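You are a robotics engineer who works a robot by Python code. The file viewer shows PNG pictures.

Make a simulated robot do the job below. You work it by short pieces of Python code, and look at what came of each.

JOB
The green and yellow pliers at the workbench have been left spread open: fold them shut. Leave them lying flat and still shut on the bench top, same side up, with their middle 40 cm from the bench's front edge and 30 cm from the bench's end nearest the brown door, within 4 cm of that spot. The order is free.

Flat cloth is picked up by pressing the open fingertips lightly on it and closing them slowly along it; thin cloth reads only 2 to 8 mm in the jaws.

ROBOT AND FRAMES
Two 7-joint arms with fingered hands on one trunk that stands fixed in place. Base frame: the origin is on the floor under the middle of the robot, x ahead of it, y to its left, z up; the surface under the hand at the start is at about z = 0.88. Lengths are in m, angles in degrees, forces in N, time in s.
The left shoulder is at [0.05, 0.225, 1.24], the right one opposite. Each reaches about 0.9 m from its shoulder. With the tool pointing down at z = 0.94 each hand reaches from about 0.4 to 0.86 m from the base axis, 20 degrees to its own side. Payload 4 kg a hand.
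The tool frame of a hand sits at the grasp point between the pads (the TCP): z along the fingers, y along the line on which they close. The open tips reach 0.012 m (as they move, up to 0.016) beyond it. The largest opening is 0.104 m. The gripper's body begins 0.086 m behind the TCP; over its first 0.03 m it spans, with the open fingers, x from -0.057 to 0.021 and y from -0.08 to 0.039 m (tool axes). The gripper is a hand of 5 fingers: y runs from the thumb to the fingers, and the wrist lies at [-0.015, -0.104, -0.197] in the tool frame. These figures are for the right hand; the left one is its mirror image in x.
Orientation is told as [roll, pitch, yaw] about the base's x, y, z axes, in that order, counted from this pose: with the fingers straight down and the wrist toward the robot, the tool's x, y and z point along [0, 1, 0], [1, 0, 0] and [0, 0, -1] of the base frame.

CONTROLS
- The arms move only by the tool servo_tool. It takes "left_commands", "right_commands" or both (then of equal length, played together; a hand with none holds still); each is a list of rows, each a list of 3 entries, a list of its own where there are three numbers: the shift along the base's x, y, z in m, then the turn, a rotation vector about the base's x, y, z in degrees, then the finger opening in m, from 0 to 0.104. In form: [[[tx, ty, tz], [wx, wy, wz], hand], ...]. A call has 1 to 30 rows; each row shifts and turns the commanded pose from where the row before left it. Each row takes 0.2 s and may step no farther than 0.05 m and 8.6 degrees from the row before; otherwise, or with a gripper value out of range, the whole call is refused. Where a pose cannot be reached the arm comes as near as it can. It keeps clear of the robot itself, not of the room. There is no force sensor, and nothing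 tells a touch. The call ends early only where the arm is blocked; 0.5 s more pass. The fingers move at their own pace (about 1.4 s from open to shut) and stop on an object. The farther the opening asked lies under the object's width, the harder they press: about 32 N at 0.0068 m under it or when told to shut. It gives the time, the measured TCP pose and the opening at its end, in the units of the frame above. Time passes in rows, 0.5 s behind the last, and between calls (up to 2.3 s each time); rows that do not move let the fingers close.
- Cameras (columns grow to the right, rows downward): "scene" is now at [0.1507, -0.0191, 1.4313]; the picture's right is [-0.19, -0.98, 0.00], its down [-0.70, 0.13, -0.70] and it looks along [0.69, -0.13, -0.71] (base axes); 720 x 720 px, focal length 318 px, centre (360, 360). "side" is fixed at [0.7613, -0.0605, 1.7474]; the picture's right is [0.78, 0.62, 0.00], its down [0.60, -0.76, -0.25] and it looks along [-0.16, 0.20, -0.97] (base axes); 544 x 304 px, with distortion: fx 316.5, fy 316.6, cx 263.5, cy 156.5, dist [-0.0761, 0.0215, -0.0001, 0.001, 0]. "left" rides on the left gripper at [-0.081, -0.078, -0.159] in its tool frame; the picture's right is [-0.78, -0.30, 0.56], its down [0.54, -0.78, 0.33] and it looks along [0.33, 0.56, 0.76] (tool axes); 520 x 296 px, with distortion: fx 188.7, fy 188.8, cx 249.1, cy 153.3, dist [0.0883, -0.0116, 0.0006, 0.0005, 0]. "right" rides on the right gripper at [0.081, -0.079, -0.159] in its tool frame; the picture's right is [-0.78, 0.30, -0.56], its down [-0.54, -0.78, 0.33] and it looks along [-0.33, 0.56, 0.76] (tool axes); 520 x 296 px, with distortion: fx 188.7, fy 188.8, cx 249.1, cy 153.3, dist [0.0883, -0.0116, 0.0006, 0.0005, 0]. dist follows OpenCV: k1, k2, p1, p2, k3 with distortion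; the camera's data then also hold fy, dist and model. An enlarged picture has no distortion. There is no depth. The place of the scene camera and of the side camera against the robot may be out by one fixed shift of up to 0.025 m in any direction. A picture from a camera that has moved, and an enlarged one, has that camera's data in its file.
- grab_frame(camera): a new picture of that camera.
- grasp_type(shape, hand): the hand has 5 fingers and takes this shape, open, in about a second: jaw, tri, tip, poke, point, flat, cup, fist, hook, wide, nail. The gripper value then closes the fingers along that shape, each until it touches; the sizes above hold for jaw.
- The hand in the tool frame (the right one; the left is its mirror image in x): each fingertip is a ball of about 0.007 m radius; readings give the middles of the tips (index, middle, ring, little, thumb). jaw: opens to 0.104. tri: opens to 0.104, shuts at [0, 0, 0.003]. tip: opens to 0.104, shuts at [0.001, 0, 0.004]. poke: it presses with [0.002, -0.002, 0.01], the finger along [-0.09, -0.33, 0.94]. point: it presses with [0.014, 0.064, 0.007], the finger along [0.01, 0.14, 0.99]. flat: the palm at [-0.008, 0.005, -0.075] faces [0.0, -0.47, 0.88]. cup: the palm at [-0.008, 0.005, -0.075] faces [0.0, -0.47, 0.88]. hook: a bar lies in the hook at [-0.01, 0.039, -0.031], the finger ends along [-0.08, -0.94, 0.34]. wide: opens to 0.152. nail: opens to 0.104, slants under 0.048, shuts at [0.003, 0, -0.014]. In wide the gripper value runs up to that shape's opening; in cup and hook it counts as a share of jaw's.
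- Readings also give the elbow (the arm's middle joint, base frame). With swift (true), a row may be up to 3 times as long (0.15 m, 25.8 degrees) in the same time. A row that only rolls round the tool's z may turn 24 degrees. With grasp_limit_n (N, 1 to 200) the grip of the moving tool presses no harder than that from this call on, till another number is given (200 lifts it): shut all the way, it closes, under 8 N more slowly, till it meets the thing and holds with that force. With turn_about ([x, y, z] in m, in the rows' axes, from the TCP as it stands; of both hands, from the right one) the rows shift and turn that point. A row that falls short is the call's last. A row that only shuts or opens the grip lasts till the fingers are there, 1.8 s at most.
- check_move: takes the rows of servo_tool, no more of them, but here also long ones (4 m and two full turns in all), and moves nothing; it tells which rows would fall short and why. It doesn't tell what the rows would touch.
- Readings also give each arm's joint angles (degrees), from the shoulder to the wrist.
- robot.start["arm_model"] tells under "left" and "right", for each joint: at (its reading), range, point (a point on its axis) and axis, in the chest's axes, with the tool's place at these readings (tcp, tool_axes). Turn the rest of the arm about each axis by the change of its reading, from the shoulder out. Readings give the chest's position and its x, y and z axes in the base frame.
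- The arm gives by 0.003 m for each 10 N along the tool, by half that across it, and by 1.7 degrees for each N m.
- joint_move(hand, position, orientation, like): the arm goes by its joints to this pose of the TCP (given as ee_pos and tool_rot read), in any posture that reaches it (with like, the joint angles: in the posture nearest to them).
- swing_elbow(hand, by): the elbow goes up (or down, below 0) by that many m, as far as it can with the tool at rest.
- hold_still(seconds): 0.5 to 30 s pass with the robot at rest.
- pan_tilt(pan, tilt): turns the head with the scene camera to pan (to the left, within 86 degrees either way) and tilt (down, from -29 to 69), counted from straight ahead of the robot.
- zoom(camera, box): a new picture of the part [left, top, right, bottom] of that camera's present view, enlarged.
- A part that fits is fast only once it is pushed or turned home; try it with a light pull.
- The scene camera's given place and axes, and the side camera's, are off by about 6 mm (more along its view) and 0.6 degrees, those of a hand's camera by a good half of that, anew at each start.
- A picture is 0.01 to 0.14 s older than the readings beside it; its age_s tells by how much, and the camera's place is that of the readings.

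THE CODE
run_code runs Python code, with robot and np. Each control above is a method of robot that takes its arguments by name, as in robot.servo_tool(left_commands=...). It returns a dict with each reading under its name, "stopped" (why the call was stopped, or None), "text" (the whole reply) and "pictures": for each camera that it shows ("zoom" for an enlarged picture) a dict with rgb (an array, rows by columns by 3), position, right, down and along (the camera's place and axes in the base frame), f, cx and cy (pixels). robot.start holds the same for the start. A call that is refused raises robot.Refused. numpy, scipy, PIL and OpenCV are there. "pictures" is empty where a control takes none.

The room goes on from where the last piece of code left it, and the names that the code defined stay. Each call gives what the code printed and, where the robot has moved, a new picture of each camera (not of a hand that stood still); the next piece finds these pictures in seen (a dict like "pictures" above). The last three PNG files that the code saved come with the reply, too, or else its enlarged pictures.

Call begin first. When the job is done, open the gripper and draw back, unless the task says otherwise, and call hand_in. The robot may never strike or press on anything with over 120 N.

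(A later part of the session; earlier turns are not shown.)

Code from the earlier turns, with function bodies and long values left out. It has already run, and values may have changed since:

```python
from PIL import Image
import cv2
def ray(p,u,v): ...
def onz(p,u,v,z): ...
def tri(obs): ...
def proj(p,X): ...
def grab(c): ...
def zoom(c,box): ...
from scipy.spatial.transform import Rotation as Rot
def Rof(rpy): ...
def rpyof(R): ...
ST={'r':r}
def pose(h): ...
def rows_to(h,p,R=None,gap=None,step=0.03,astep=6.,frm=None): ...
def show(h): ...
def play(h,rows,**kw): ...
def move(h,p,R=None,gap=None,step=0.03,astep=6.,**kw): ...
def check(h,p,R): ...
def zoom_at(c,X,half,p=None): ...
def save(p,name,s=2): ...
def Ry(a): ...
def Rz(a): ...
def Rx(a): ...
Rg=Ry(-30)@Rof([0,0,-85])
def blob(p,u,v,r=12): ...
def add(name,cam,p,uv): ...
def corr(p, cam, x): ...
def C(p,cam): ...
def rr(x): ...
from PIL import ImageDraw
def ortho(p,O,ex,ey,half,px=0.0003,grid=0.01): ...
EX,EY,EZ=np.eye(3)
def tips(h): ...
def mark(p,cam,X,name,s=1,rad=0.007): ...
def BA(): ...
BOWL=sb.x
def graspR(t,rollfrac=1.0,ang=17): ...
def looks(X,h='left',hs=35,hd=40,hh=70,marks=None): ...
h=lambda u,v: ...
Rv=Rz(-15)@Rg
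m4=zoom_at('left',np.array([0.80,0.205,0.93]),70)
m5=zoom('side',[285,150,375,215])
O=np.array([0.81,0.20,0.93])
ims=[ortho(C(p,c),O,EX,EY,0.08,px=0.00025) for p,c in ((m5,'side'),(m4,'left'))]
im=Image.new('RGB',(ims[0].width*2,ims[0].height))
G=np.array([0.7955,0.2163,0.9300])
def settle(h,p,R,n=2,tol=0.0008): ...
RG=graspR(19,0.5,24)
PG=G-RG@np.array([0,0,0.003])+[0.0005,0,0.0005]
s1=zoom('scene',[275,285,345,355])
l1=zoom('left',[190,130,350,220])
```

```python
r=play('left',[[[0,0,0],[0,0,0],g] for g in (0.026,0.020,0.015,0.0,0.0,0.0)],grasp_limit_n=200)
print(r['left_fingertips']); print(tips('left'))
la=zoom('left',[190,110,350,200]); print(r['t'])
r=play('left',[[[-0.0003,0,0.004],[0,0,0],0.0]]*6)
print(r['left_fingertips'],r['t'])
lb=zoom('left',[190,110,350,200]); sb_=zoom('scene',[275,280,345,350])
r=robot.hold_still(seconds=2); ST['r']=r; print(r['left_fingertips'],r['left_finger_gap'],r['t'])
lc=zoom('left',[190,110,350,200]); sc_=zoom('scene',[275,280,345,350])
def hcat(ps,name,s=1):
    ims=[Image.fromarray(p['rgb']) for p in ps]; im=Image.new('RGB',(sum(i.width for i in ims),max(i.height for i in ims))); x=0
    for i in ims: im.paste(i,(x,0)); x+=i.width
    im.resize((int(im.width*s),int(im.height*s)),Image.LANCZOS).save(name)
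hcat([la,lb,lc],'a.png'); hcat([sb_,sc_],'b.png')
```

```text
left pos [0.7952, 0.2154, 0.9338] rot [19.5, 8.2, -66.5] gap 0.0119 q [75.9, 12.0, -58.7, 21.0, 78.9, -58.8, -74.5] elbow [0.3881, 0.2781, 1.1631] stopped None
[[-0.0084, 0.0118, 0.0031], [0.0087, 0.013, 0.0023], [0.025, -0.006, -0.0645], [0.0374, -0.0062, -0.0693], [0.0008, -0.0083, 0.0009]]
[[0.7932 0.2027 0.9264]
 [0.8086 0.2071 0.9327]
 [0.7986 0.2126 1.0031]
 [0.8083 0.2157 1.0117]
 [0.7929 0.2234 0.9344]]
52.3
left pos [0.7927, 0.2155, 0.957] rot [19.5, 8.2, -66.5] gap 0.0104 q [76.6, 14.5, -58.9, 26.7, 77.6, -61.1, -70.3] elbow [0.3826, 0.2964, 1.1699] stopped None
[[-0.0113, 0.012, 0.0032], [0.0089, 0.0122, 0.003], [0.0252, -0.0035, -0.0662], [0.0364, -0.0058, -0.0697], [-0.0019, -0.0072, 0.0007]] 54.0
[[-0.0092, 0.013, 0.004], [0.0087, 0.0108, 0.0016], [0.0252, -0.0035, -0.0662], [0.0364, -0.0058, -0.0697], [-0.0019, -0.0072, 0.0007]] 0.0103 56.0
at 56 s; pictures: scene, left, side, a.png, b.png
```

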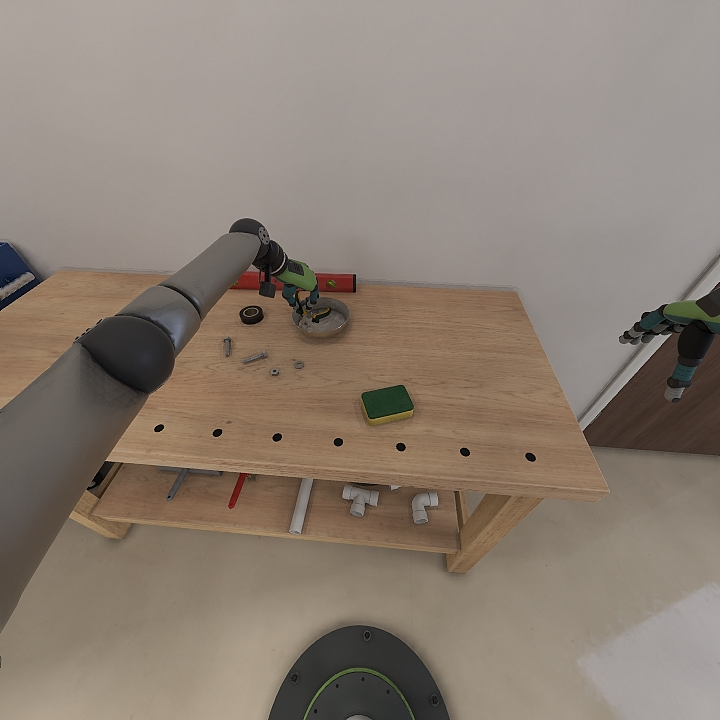

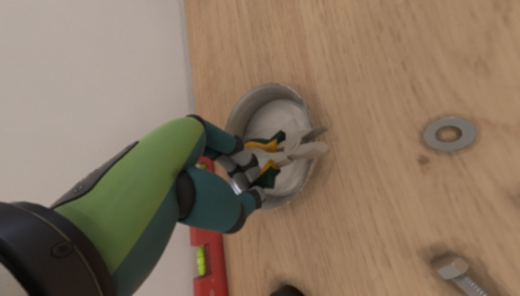

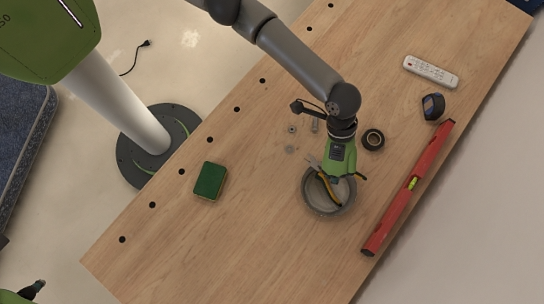

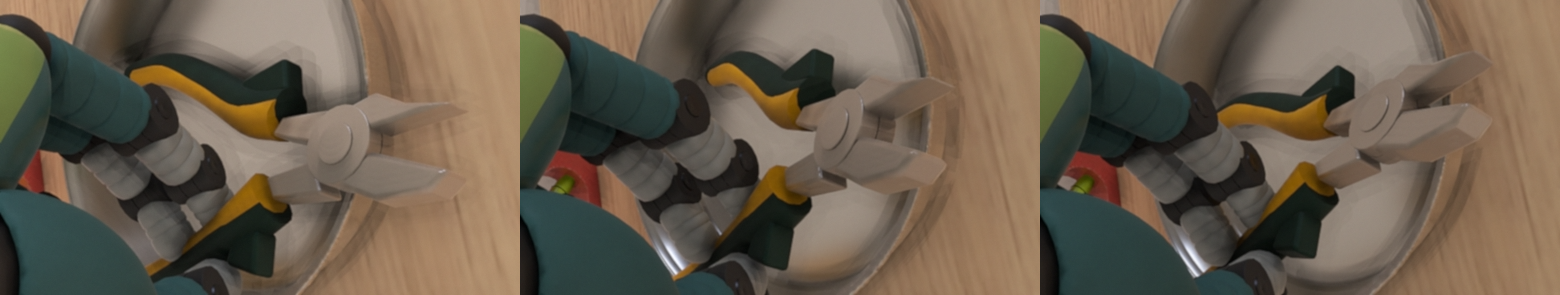

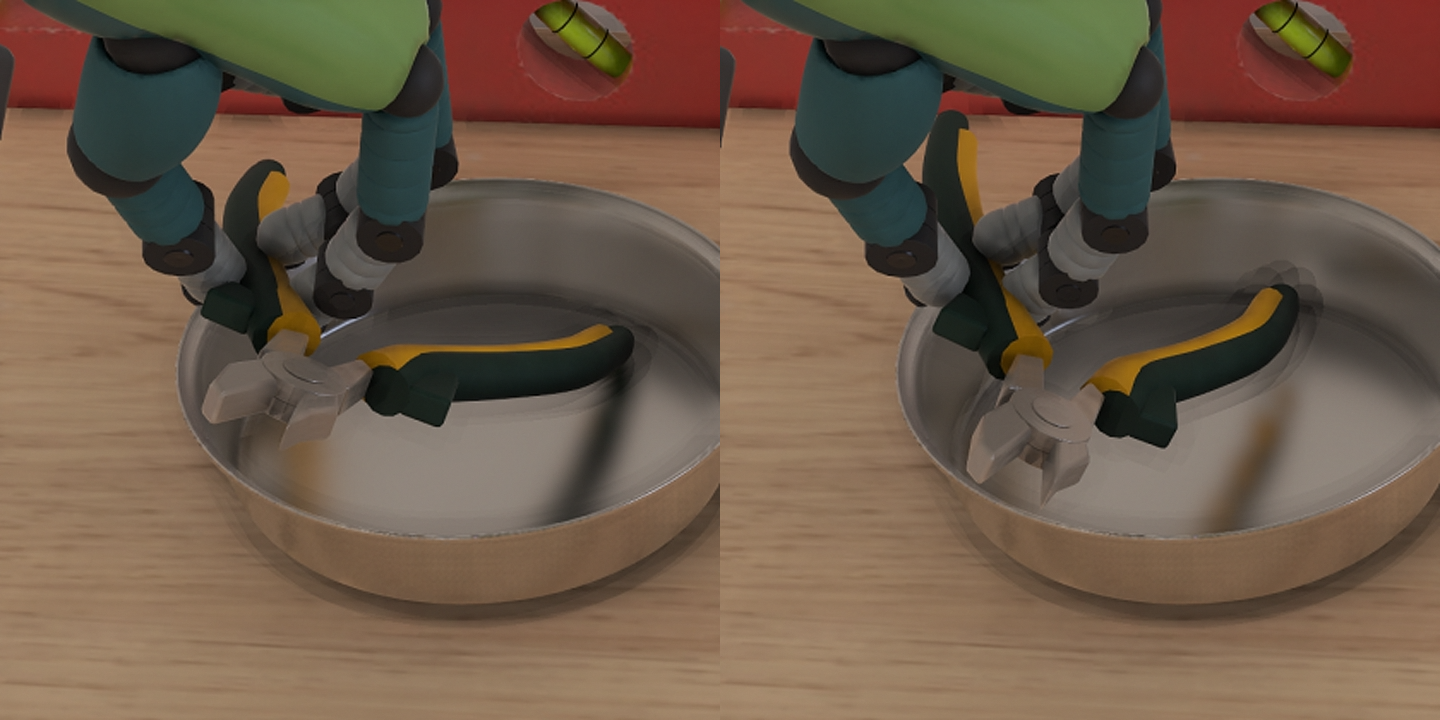

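```python
fr=[];fs=[]
for i in range(6):
    fr.append(zoom('left',[190,110,350,200]))
    r=robot.hold_still(seconds=0.5); ST['r']=r; print(r['t'],r['left_finger_gap'],np.array(r['left_fingertips'])[[0,1,4]].ravel())
hcat(fr[:3],'a.png'); hcat(fr[3:],'b.png'); sc2=zoom('scene',[275,280,345,350]); save(sc2,'c.png',1)
```

```text
56.5 0.0103 [-0.0092  0.013   0.004   0.0087  0.0108  0.0016 -0.0007 -0.0068  0.0007]
57.0 0.0103 [-0.0092  0.013   0.004   0.0089  0.0109  0.0027 -0.0007 -0.0068  0.0007]
57.5 0.0103 [-0.0092  0.013   0.004   0.0089  0.0109  0.0027 -0.0007 -0.0068  0.0007]
58.0 0.0103 [-0.0092  0.013   0.004   0.0089  0.0109  0.0027 -0.0007 -0.0068  0.0007]
58.5 0.0103 [-0.0092  0.013   0.004   0.0089  0.0109  0.0027 -0.0007 -0.0068  0.0007]
59.0 0.0098 [-0.0096  0.0121  0.0036  0.0089  0.0109  0.0027 -0.0001 -0.0061  0.0013]
at 59 s; pictures: scene, left, side, a.png, b.png, c.png
```

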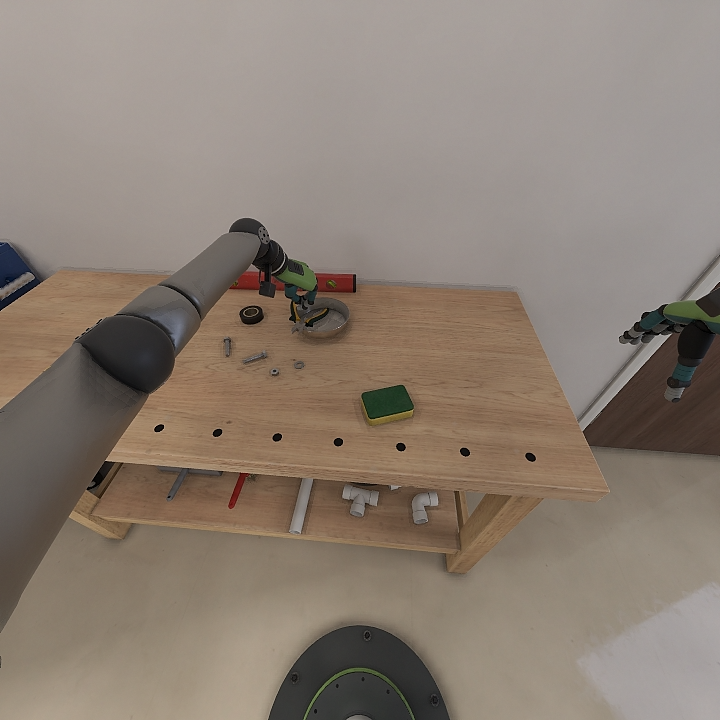

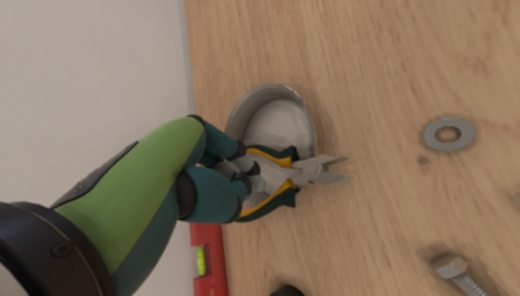

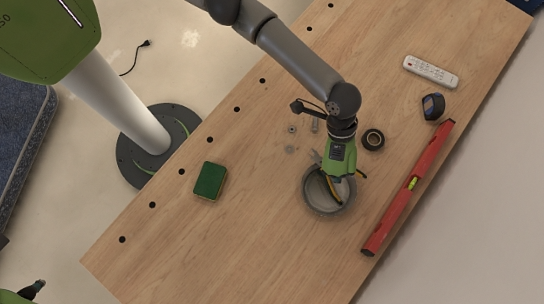

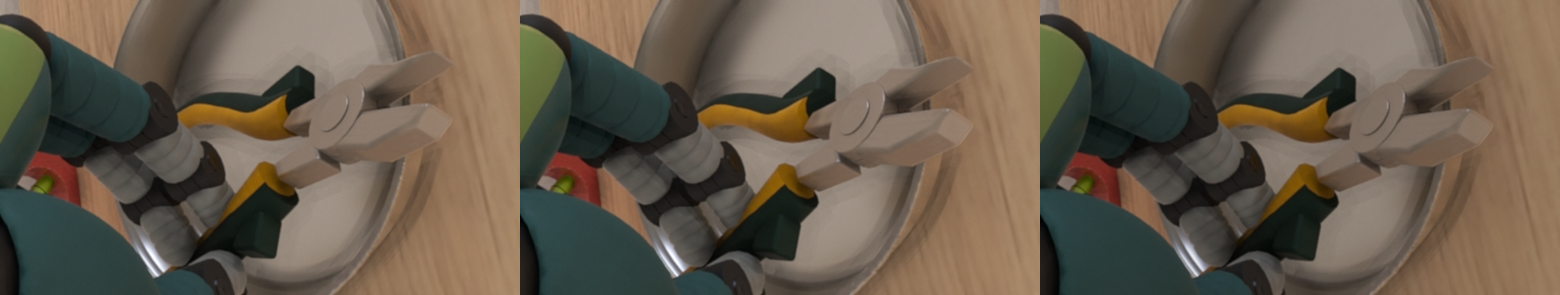

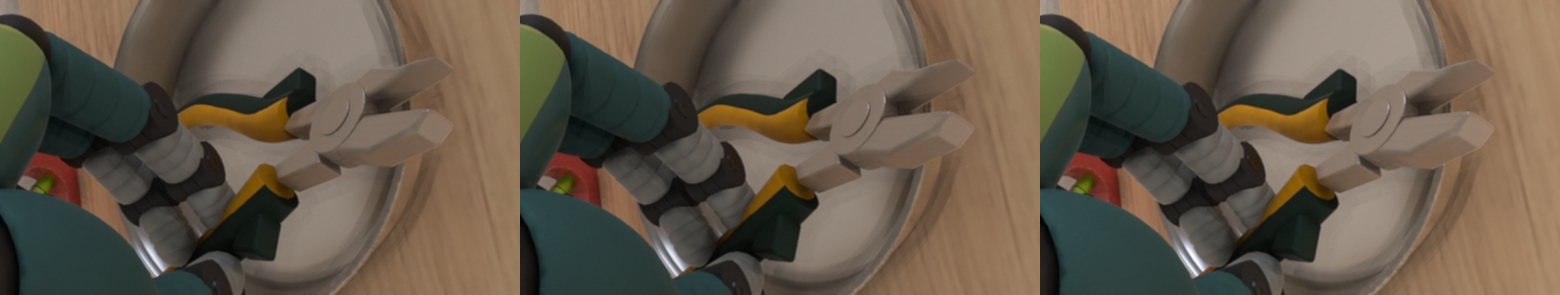

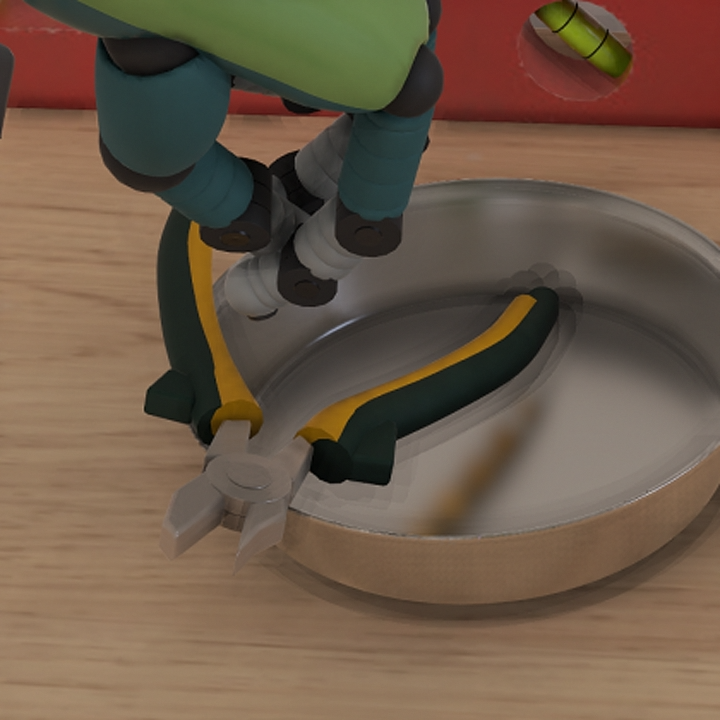

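```python
r=play('left',[[[-0.003,0,0.012],[0,0,0],0.0]]*3+[[[-0.012,0.015,0.008],[0,0,0],0.04]]*5)
m1=zoom('scene',[280,282,354,356]); save(m1,'a.png',1)
m2=zoom('side',[275,140,395,220]); save(m2,'b.png',2)
m3=zoom_at('left',np.array([0.79,0.195,0.93]),80); save(m3,'c.png')
```

```text
left pos [0.7234, 0.2891, 1.0333] rot [19.5, 8.3, -66.4] gap 0.0401 q [74.8, 37.0, -59.0, 60.9, 79.8, -70.6, -56.8] elbow [0.3318, 0.4234, 1.1735] stopped None
at 62 s; pictures: scene, left, side, a.png, b.png, c.png
```

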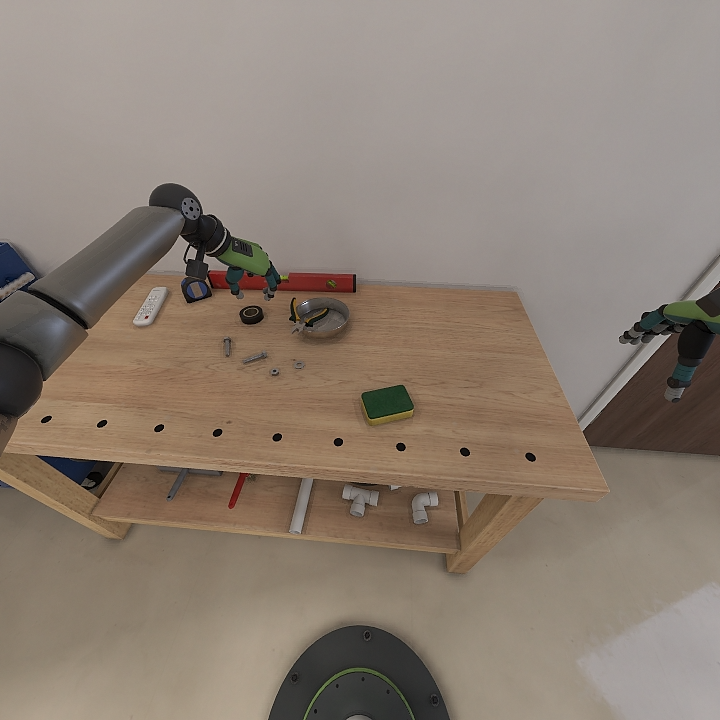

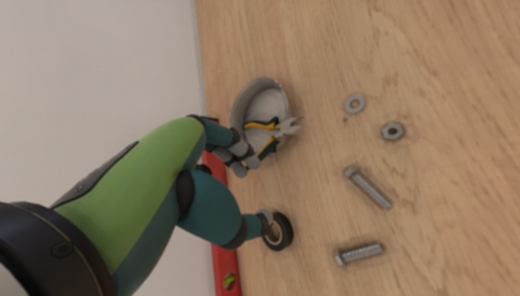

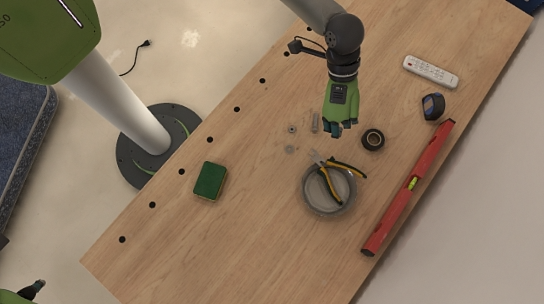

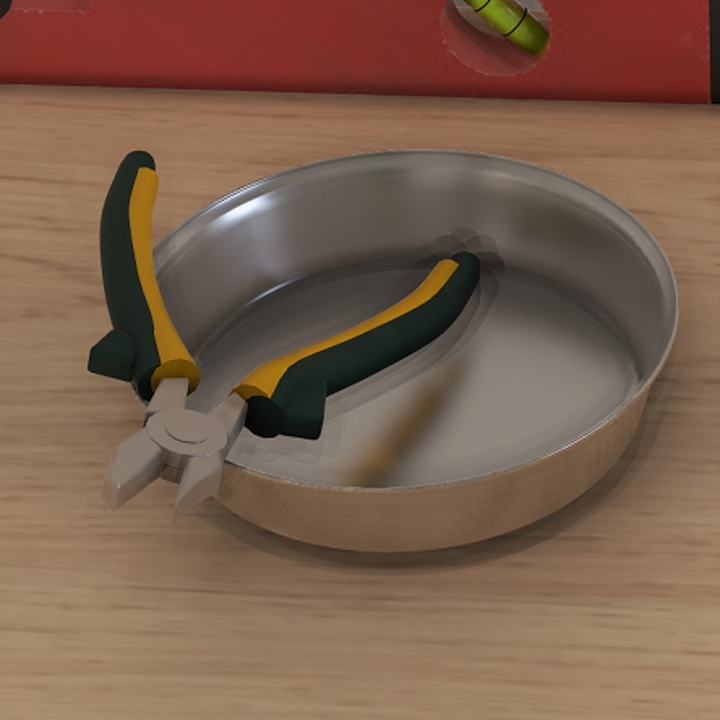

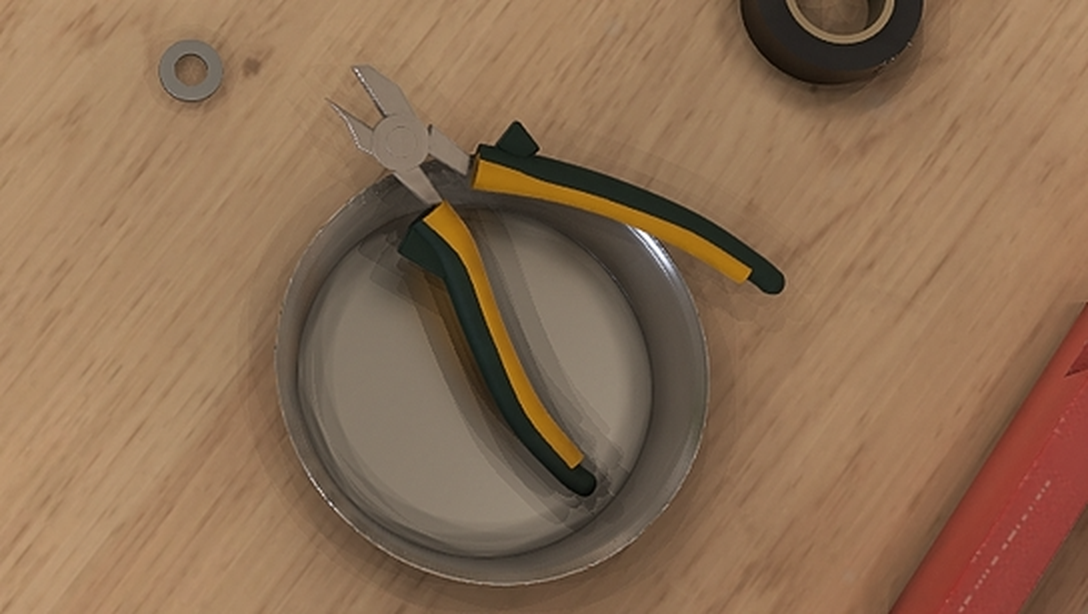

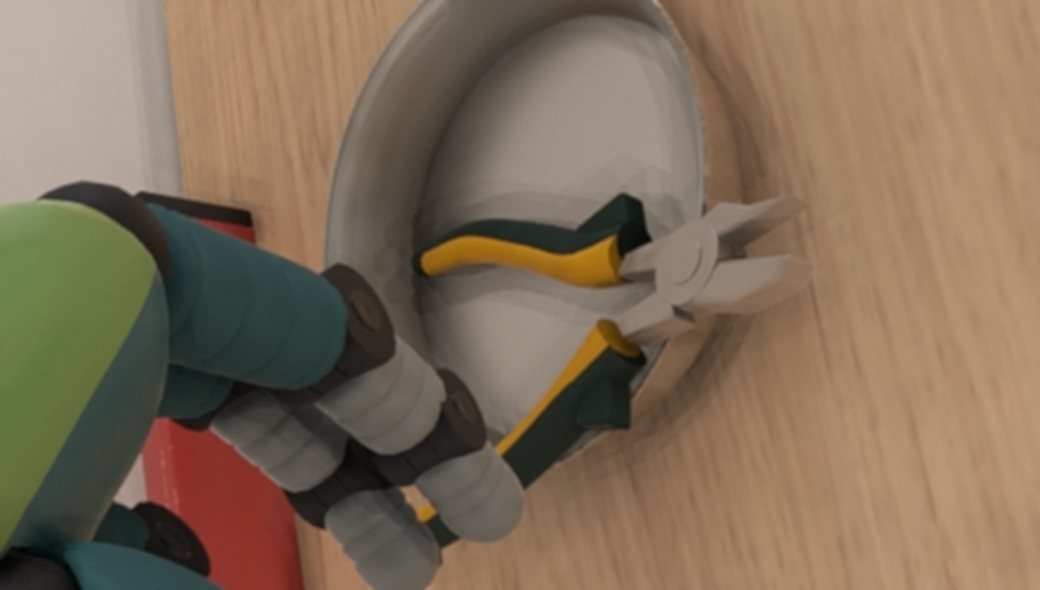

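```python
piv=tri([(C(m1,'scene'),184,428),(C(m2,'side'),*h(398,141)),(C(m3,'left'),*h(680,261))]);print('piv',piv)
fL=tri([(C(m1,'scene'),170,381),(C(m2,'side'),*h(477,167)),(C(m3,'left'),*h(622,350))]);print('fL',fL)
fR=tri([(C(m1,'scene'),256,410),(C(m2,'side'),*h(427,213)),(C(m3,'left'),*h(630,252))]);print('fR',fR)
tL=tri([(C(m1,'scene'),140,163),(C(m2,'side'),*h(770,280))]);print('tL',tL)
tR=tri([(C(m1,'scene'),466,266),(C(m2,'side'),*h(583,483)),(C(m3,'left'),*h(425,262))]);print('tR',tR)
Pp=np.array([fL[0],fR[0],tL[0],tR[0]]); n=np.linalg.svd(Pp-Pp.mean(0))[2][2]; n*=np.sign(n[2]); print('n',n,(Pp-Pp.mean(0))@n,(piv[0]-Pp.mean(0))@n)
P0=piv[0]-n*((piv[0]-Pp.mean(0))@n); U=(tL[0]+tR[0])/2-P0; U-=n*(U@n); U/=np.linalg.norm(U); Vv=np.cross(n,U); print(P0,U,Vv,np.linalg.norm(tL[0]-tR[0]))
def ortho_uv(p,P0,U,Vv,uc=0.055,half=0.1,px=0.00025,extra=None):
    nn=int(2*half/px); a=(np.arange(nn)-nn/2)*px
    X=(P0+uc*U)[None,None]-a[:,None,None]*U-a[None,:,None]*Vv
    uv=proj(p,X.reshape(-1,3)).reshape(nn,nn,2).astype(np.float32)
    im=Image.fromarray(cv2.remap(p['rgb'],uv[...,0],uv[...,1],cv2.INTER_CUBIC)); d=ImageDraw.Draw(im,'RGBA')
    for k in range(-20,21):
        t=nn/2-(k*0.01-uc)/px; d.line([(0,t),(nn,t)],fill=(0,0,255,110 if k%5==0 else 40)); d.text((1,t+1),'%d'%(k*10),fill=(255,255,255))
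        t=nn/2-(k*0.01)/px; d.line([(t,0),(t,nn)],fill=(0,0,255,110 if k%5==0 else 40)); d.text((t+1,1),'%d'%(k*10),fill=(255,255,255))
    if extra is not None:
        for x in extra:
            uu=(x-P0)@U; vv=(x-P0)@Vv; cx_,cy_=nn/2-vv/px,nn/2-(uu-uc)/px; d.ellipse([cx_-1,cy_-1,cx_+1,cy_+1],fill=(255,0,0))
    return im
rimp=np.array([[BOWL[0]+BOWL[3]*np.cos(a),BOWL[1]+BOWL[3]*np.sin(a),BOWL[2]] for a in np.linspace(0,2*np.pi,120)])
ortho_uv(C(m2,'side'),P0,U,Vv,extra=rimp).save('a.png')
mark(m2,'side',rimp[::3],'b.png',2,0.0005)
```

```text
piv (array([0.7395, 0.2047, 0.9354]), [0.0009, 0.001, 0.0013])
fL (array([0.7666, 0.2163, 0.9277]), [0.0004, 0.0008, 0.0011])
fR (array([0.762 , 0.1929, 0.9237]), [0.0005, 0.0002, 0.0007])
tL (array([0.8689, 0.2478, 0.9231]), [0.0001, 0.0001])
tR (array([0.8613, 0.1554, 0.8988]), [0.0004, 0.0002, 0.0004])
n [ 0.1329 -0.2579  0.957 ] [-0.0008  0.0008  0.0002 -0.0002] 0.005930885120844823
[0.7387 0.2063 0.9297] [ 0.9885 -0.0363 -0.1471] [0.0727 0.9655 0.2501] 0.09576129102972623
at 62 s; pictures: a.png, b.png
```

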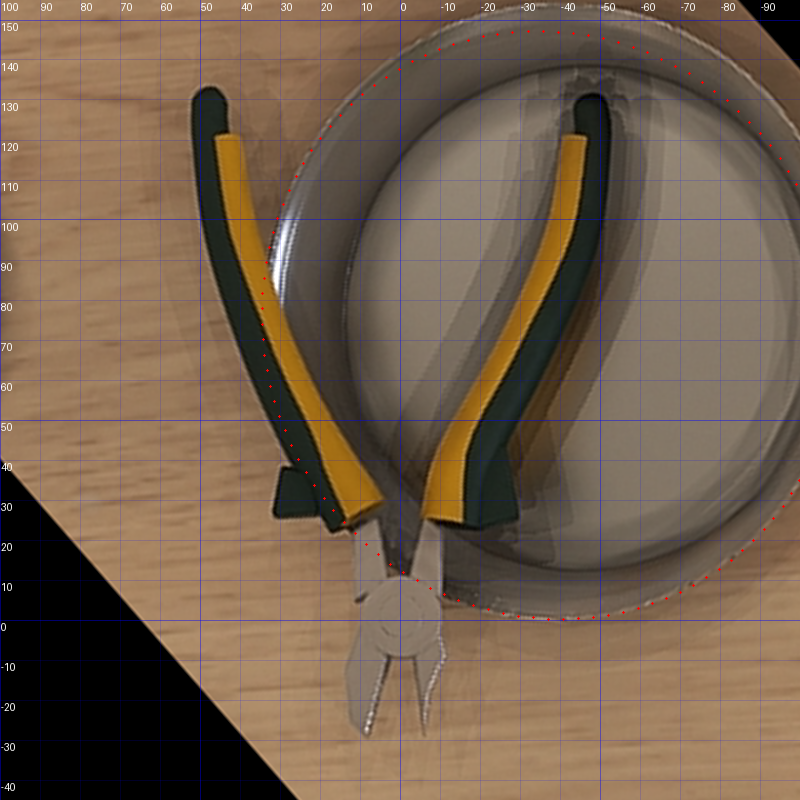

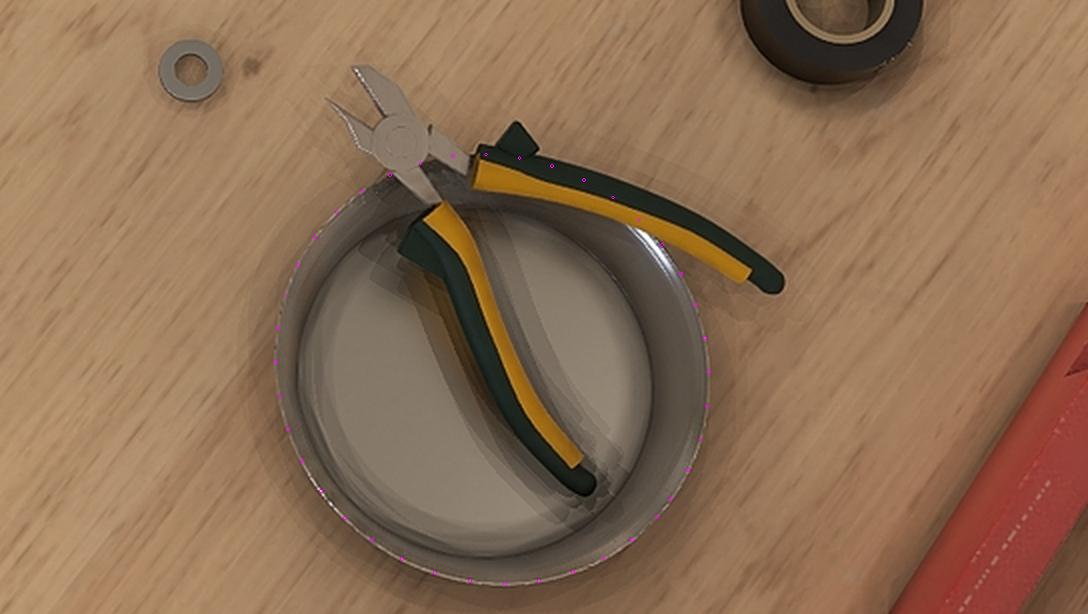

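```python
G=P0+0.052*U+0.026*Vv; print(G)
RG=graspR(18,0.5,25); PG=G-RG@np.array([0,0,0.003])+[0,0,-0.0022]; print(PG,check('left',PG,RG).split('\n')[0])
move('left',PG+[-0.015,0.0,0.06],RG,gap=0.034,step=0.02,astep=5)
move('left',PG+[0,0,0.025],RG,step=0.012); settle('left',PG+[0,0,0.025],RG,1)
move('left',PG,RG,step=0.006); settle('left',PG,RG)
print(tips('left'))
s1=zoom('scene',[270,280,344,354]); save(s1,'a.png',1)
l1=zoom('left',[190,130,350,220]); save(l1,'c.png')
```

```text
[0.792  0.2295 0.9286]
[0.7914 0.2287 0.9292] every row is in reach
left pos [0.7768, 0.2287, 0.9897] rot [17.8, 8.2, -64.8] gap 0.0317 q [77.1, 20.6, -59.9, 37.5, 77.4, -65.7, -62.1] elbow [0.3798, 0.3316, 1.1726] stopped None
left pos [0.7886, 0.2304, 0.9545] rot [17.6, 8.2, -64.8] gap 0.0317 q [77.1, 14.3, -58.2, 23.3, 78.5, -62.0, -71.2] elbow [0.3881, 0.2945, 1.1752] stopped None
left pos [0.7927, 0.2281, 0.9544] rot [17.3, 8.5, -65.4] gap 0.0317 q [78.3, 12.6, -57.8, 19.5, 79.0, -62.5, -73.6] elbow [0.392, 0.2855, 1.182] stopped None
left pos [0.7927, 0.2279, 0.9543] rot [17.3, 8.5, -65.4] gap 0.0317 q [78.2, 12.6, -57.8, 19.5, 79.0, -62.5, -73.6] elbow [0.392, 0.2855, 1.182] stopped None
left pos [0.7912, 0.2306, 0.9296] rot [17.9, 8.7, -64.8] gap 0.0317 q [76.2, 12.3, -57.5, 19.0, 78.3, -59.9, -74.3] elbow [0.3884, 0.2843, 1.168] stopped None
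left pos [0.7912, 0.2276, 0.9292] rot [17.7, 8.2, -64.8] gap 0.0317 q [76.1, 12.1, -57.2, 18.7, 78.6, -59.8, -74.6] elbow [0.3875, 0.2815, 1.1662] stopped None
left pos [0.7911, 0.2295, 0.9293] rot [17.7, 8.2, -64.9] gap 0.0317 q [76.1, 12.2, -57.1, 18.8, 78.6, -59.8, -74.6] elbow [0.3854, 0.2838, 1.167] stopped None
left pos [0.7911, 0.2294, 0.9292] rot [17.6, 8.2, -65.0] gap 0.0317 q [76.1, 12.2, -57.1, 18.8, 78.6, -59.8, -74.6] elbow [0.3854, 0.2838, 1.167] stopped None
[[0.7941 0.2063 0.9198]
 [0.8101 0.2122 0.9252]
 [0.7978 0.2307 0.9897]
 [0.8066 0.2349 1.0002]
 [0.7811 0.2521 0.9302]]
at 70 s; pictures: scene, left, side, a.png, c.png
```

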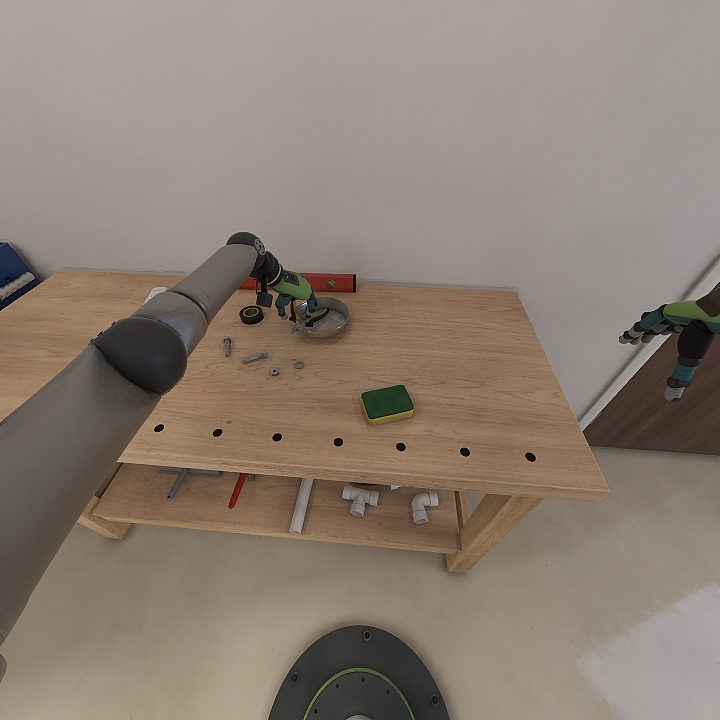

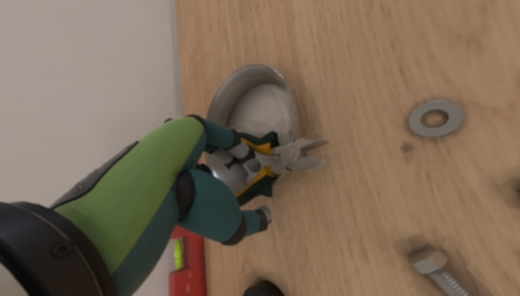

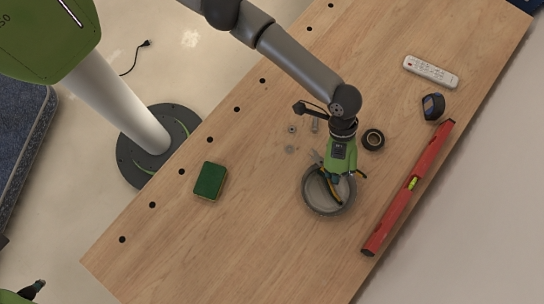

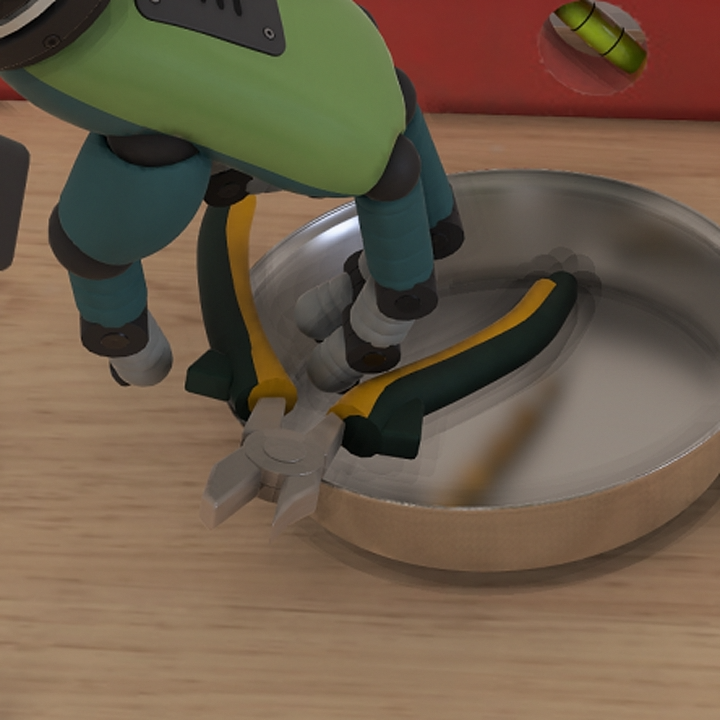

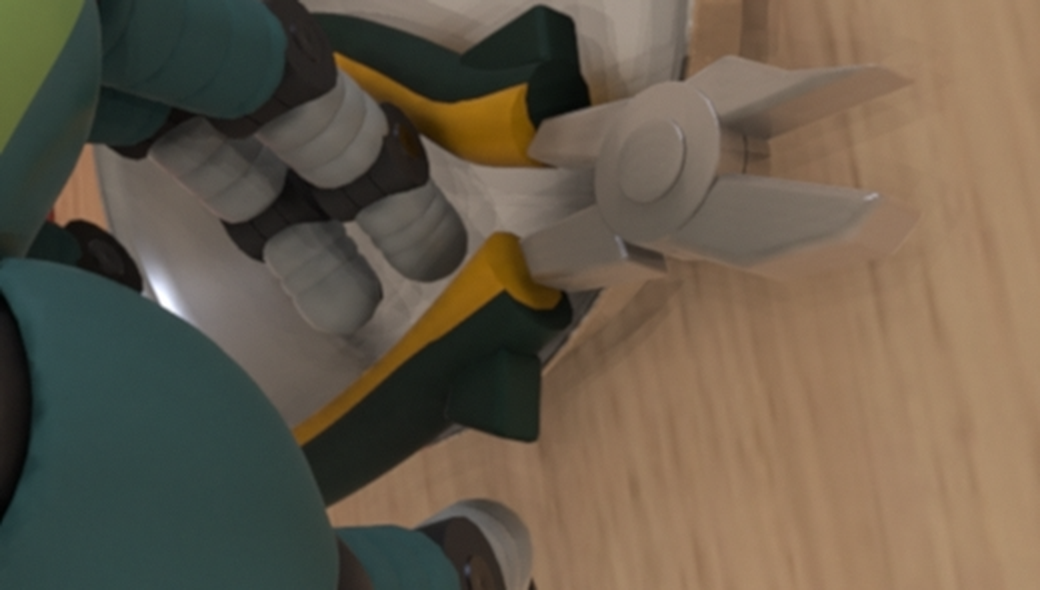

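```python
def arc_rows(p0,c,ang,n,g,dz=0,dr=0):
    rows=[];prev=np.array(p0)
    for i in range(1,n+1):
        v=np.array(p0)-c; v[2]=0; L=np.linalg.norm(v); v=v*(L+dr*i/n)/L
        p=c+Rz(ang*i/n)@v; p[2]=p0[2]+dz*i/n
        rows.append([(p-prev).tolist(),[0,0,ang/n],g]); prev=p
    return rows
BC=np.array([BOWL[0],BOWL[1],0])
rows=[[[0,0,0.008],[0,0,0],0.034]]+arc_rows(PG+[0,0,0.008],BC,75,15,0.034,dr=-0.003)
print(robot.check_move(left_commands=rows)['text'])
r=play('left',[[[0,0,0],[0,0,0],g] for g in (0.024,0.016,0.0,0.0)]+[[[0,0,0.004],[0,0,0],0.0]]*2,grasp_limit_n=15)
print(r['left_fingertips']); print(tips('left'))
s1=zoom('scene',[270,280,354,364]); save(s1,'a.png',1)
l1=zoom('left',[190,130,350,220]); save(l1,'c.png')
```

```text
every row is in reach
left fingertips at the last pose, as now bent (base frame): [[0.768, 0.159, 0.927], [0.767, 0.176, 0.932], [0.746, 0.17, 0.997], [0.745, 0.178, 1.007], [0.721, 0.159, 0.938]]
left pos [0.7914, 0.2296, 0.9364] rot [17.9, 8.8, -65.3] gap 0.0109 q [76.5, 12.6, -57.3, 19.7, 78.1, -60.7, -74.2] elbow [0.3902, 0.2863, 1.1717] stopped None
[[-0.0086, 0.0093, 0.003], [0.0096, 0.011, 0.0026], [0.0254, -0.007, -0.0613], [0.0355, -0.0073, -0.0669], [-0.0002, -0.0098, 0.0017]]
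[[0.7883 0.219  0.9295]
 [0.805  0.2238 0.9352]
 [0.7976 0.2289 1.0028]
 [0.8052 0.2313 1.0112]
 [0.7875 0.2388 0.9362]]
at 72 s; pictures: scene, left, side, a.png, c.png
```

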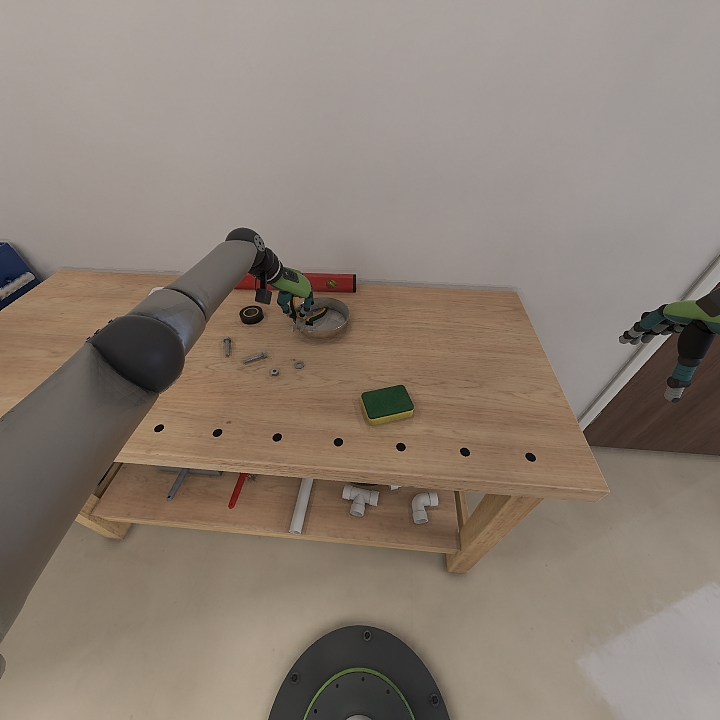

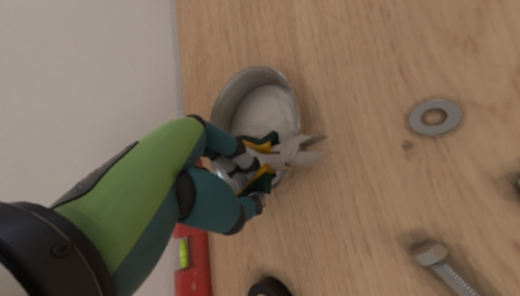

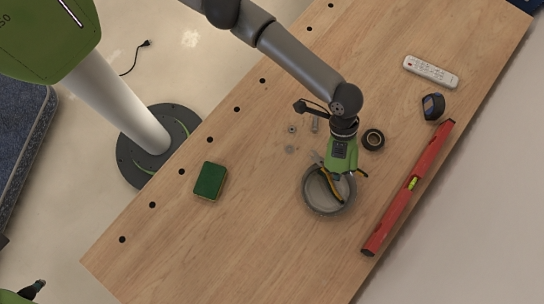

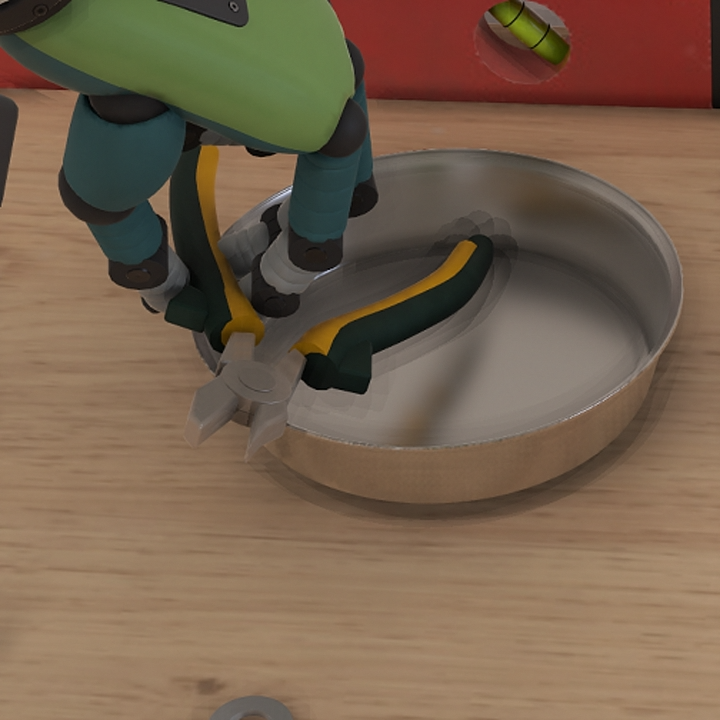

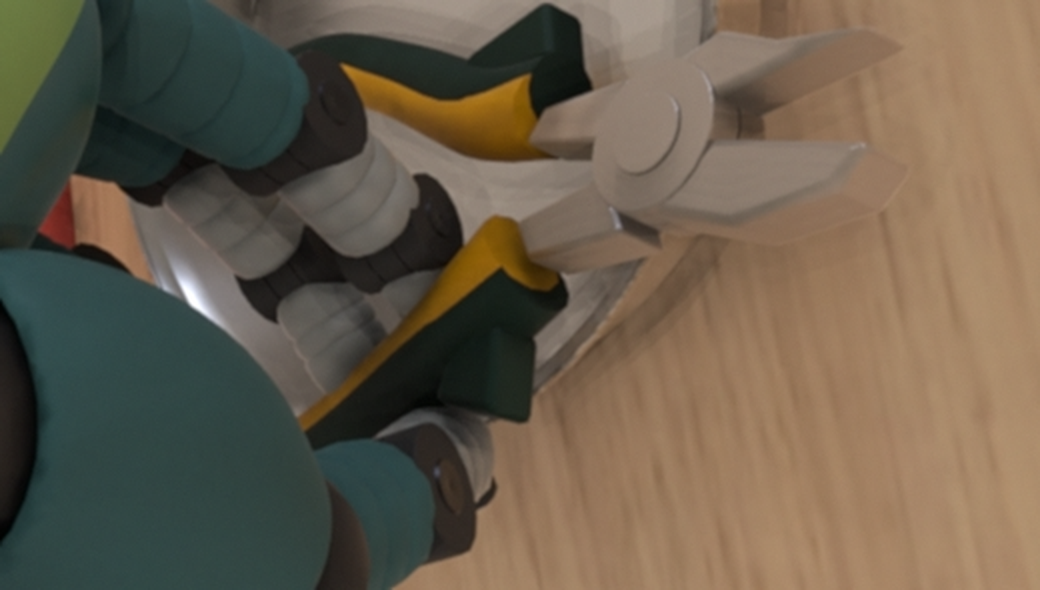

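```python
la=zoom('left',[190,110,350,200])
rows=arc_rows(pose('left')[0],BC,75,15,0.0,dr=-0.003)
r=play('left',rows)
print(r['left_fingertips'],r['t']); print(tips('left'))
lb=zoom('left',[190,110,350,200])
s1=zoom('scene',[275,275,375,375]); save(s1,'b.png',1)
d1=zoom('side',[260,145,390,235]); save(d1,'c.png',2)
hcat([la,lb],'a.png',1.4)
```

```text
left pos [0.7446, 0.1633, 0.936] rot [17.6, 8.5, 9.9] gap 0.0106 q [75.5, 9.3, -74.1, 43.0, 39.5, -77.2, 38.6] elbow [0.3897, 0.2634, 1.1594] stopped None
[[-0.0075, 0.0079, 0.004], [0.0103, 0.0113, 0.0031], [0.0246, -0.0038, -0.0659], [0.0367, -0.0048, -0.071], [0.0002, -0.0113, 0.0024]] 75.7
[[0.7524 0.1586 0.9288]
 [0.7538 0.1758 0.9345]
 [0.7505 0.1679 1.006 ]
 [0.7491 0.1778 1.0146]
 [0.7331 0.1622 0.9355]]
at 76 s; pictures: scene, left, side, b.png, c.png, a.png
```

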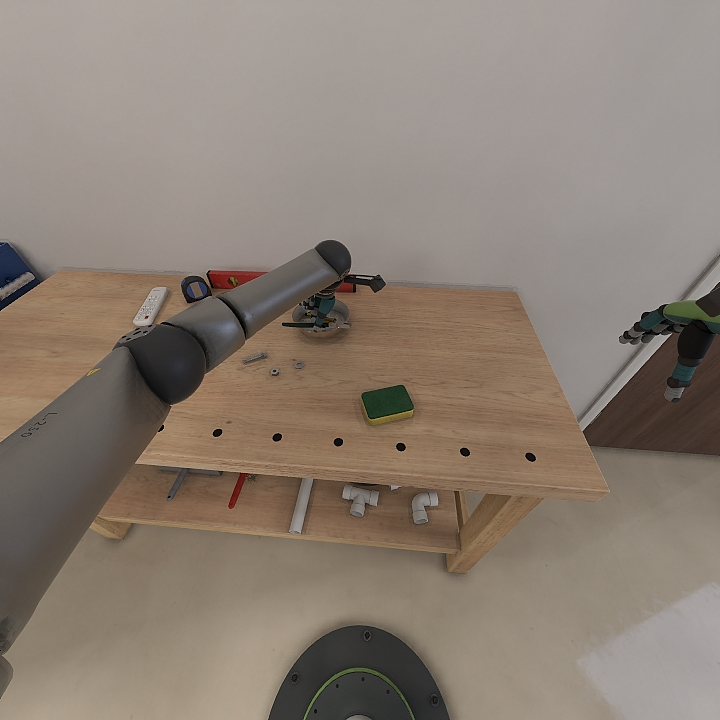

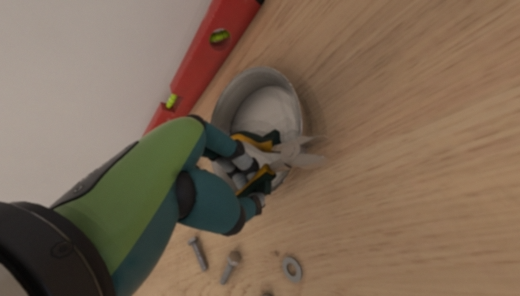

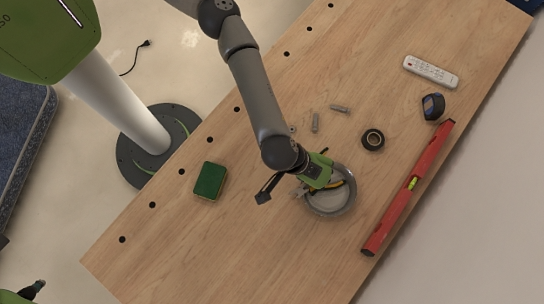

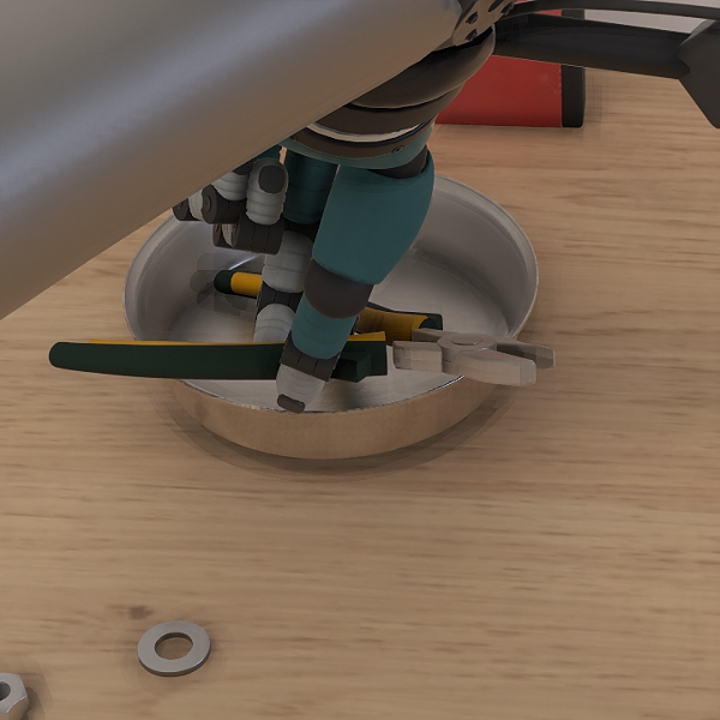

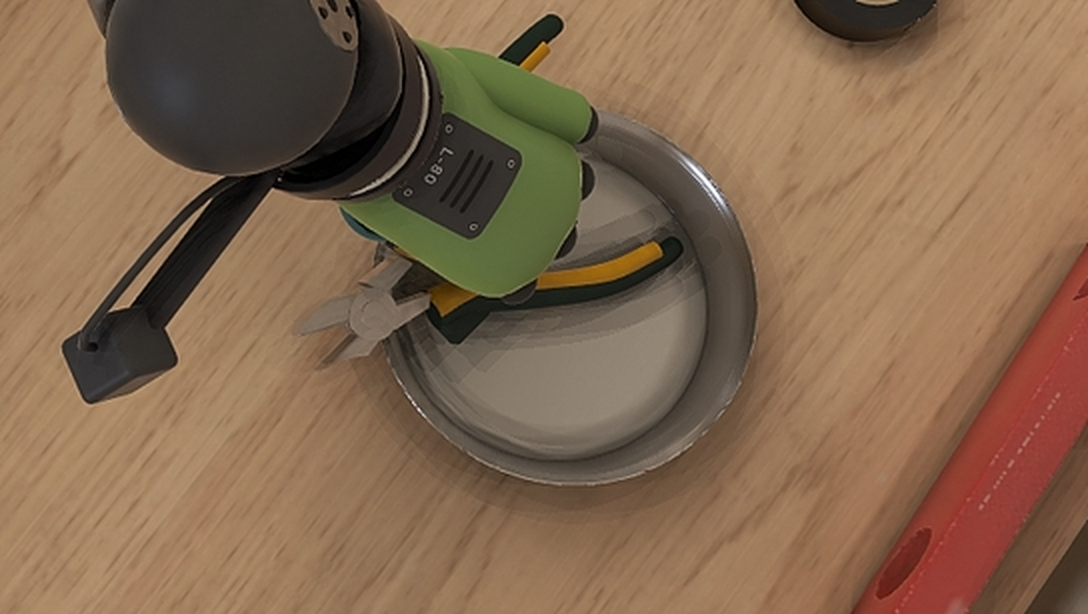

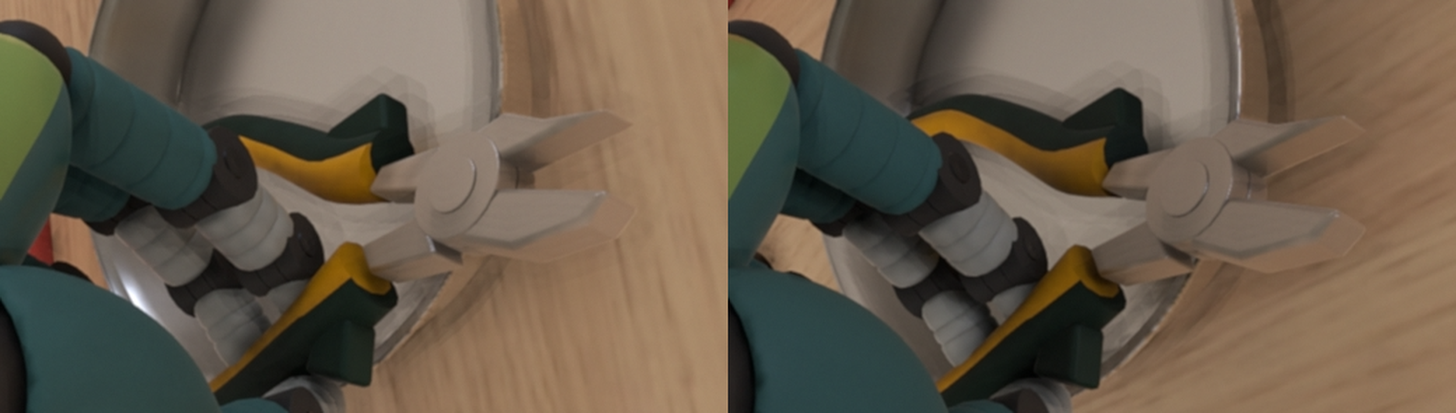

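```python
ax=np.array([-0.12,0.99,0]); 
r=play('left',[[[0.0012,0,0.004],(-3*ax).tolist(),0.0]]*5)
fr=[zoom('left',[190,110,350,200])]; print(r['t'],np.array(r['left_fingertips'])[[0,1,4]].ravel())
for i in range(2):
    r=robot.hold_still(seconds=0.7); ST['r']=r; print(r['t'],r['left_finger_gap'],np.array(r['left_fingertips'])[[0,1,4]].ravel())
    fr.append(zoom('left',[190,110,350,200]))
hcat(fr,'a.png')
s1=zoom('scene',[275,275,375,375]); save(s1,'b.png',1)
d1=zoom('side',[260,145,390,235]); save(d1,'c.png',2)
```

```text
left pos [0.7504, 0.1607, 0.957] rot [16.7, -6.5, 9.8] gap 0.0102 q [74.1, 16.9, -78.2, 61.2, 28.5, -75.6, 54.4] elbow [0.3794, 0.3074, 1.1495] stopped None
77.1 [-0.0076  0.0058  0.0032  0.0097  0.0091  0.0012  0.     -0.01    0.0018]
77.8 0.0087 [-0.0067  0.0038  0.0014  0.0091  0.0048  0.0001  0.0011 -0.0028 -0.0011]
78.5 0.0026 [-0.0095  0.0048  0.0032  0.0092  0.0049  0.0009  0.0002 -0.0031  0.    ]
at 79 s; pictures: scene, left, side, a.png, b.png, c.png
```

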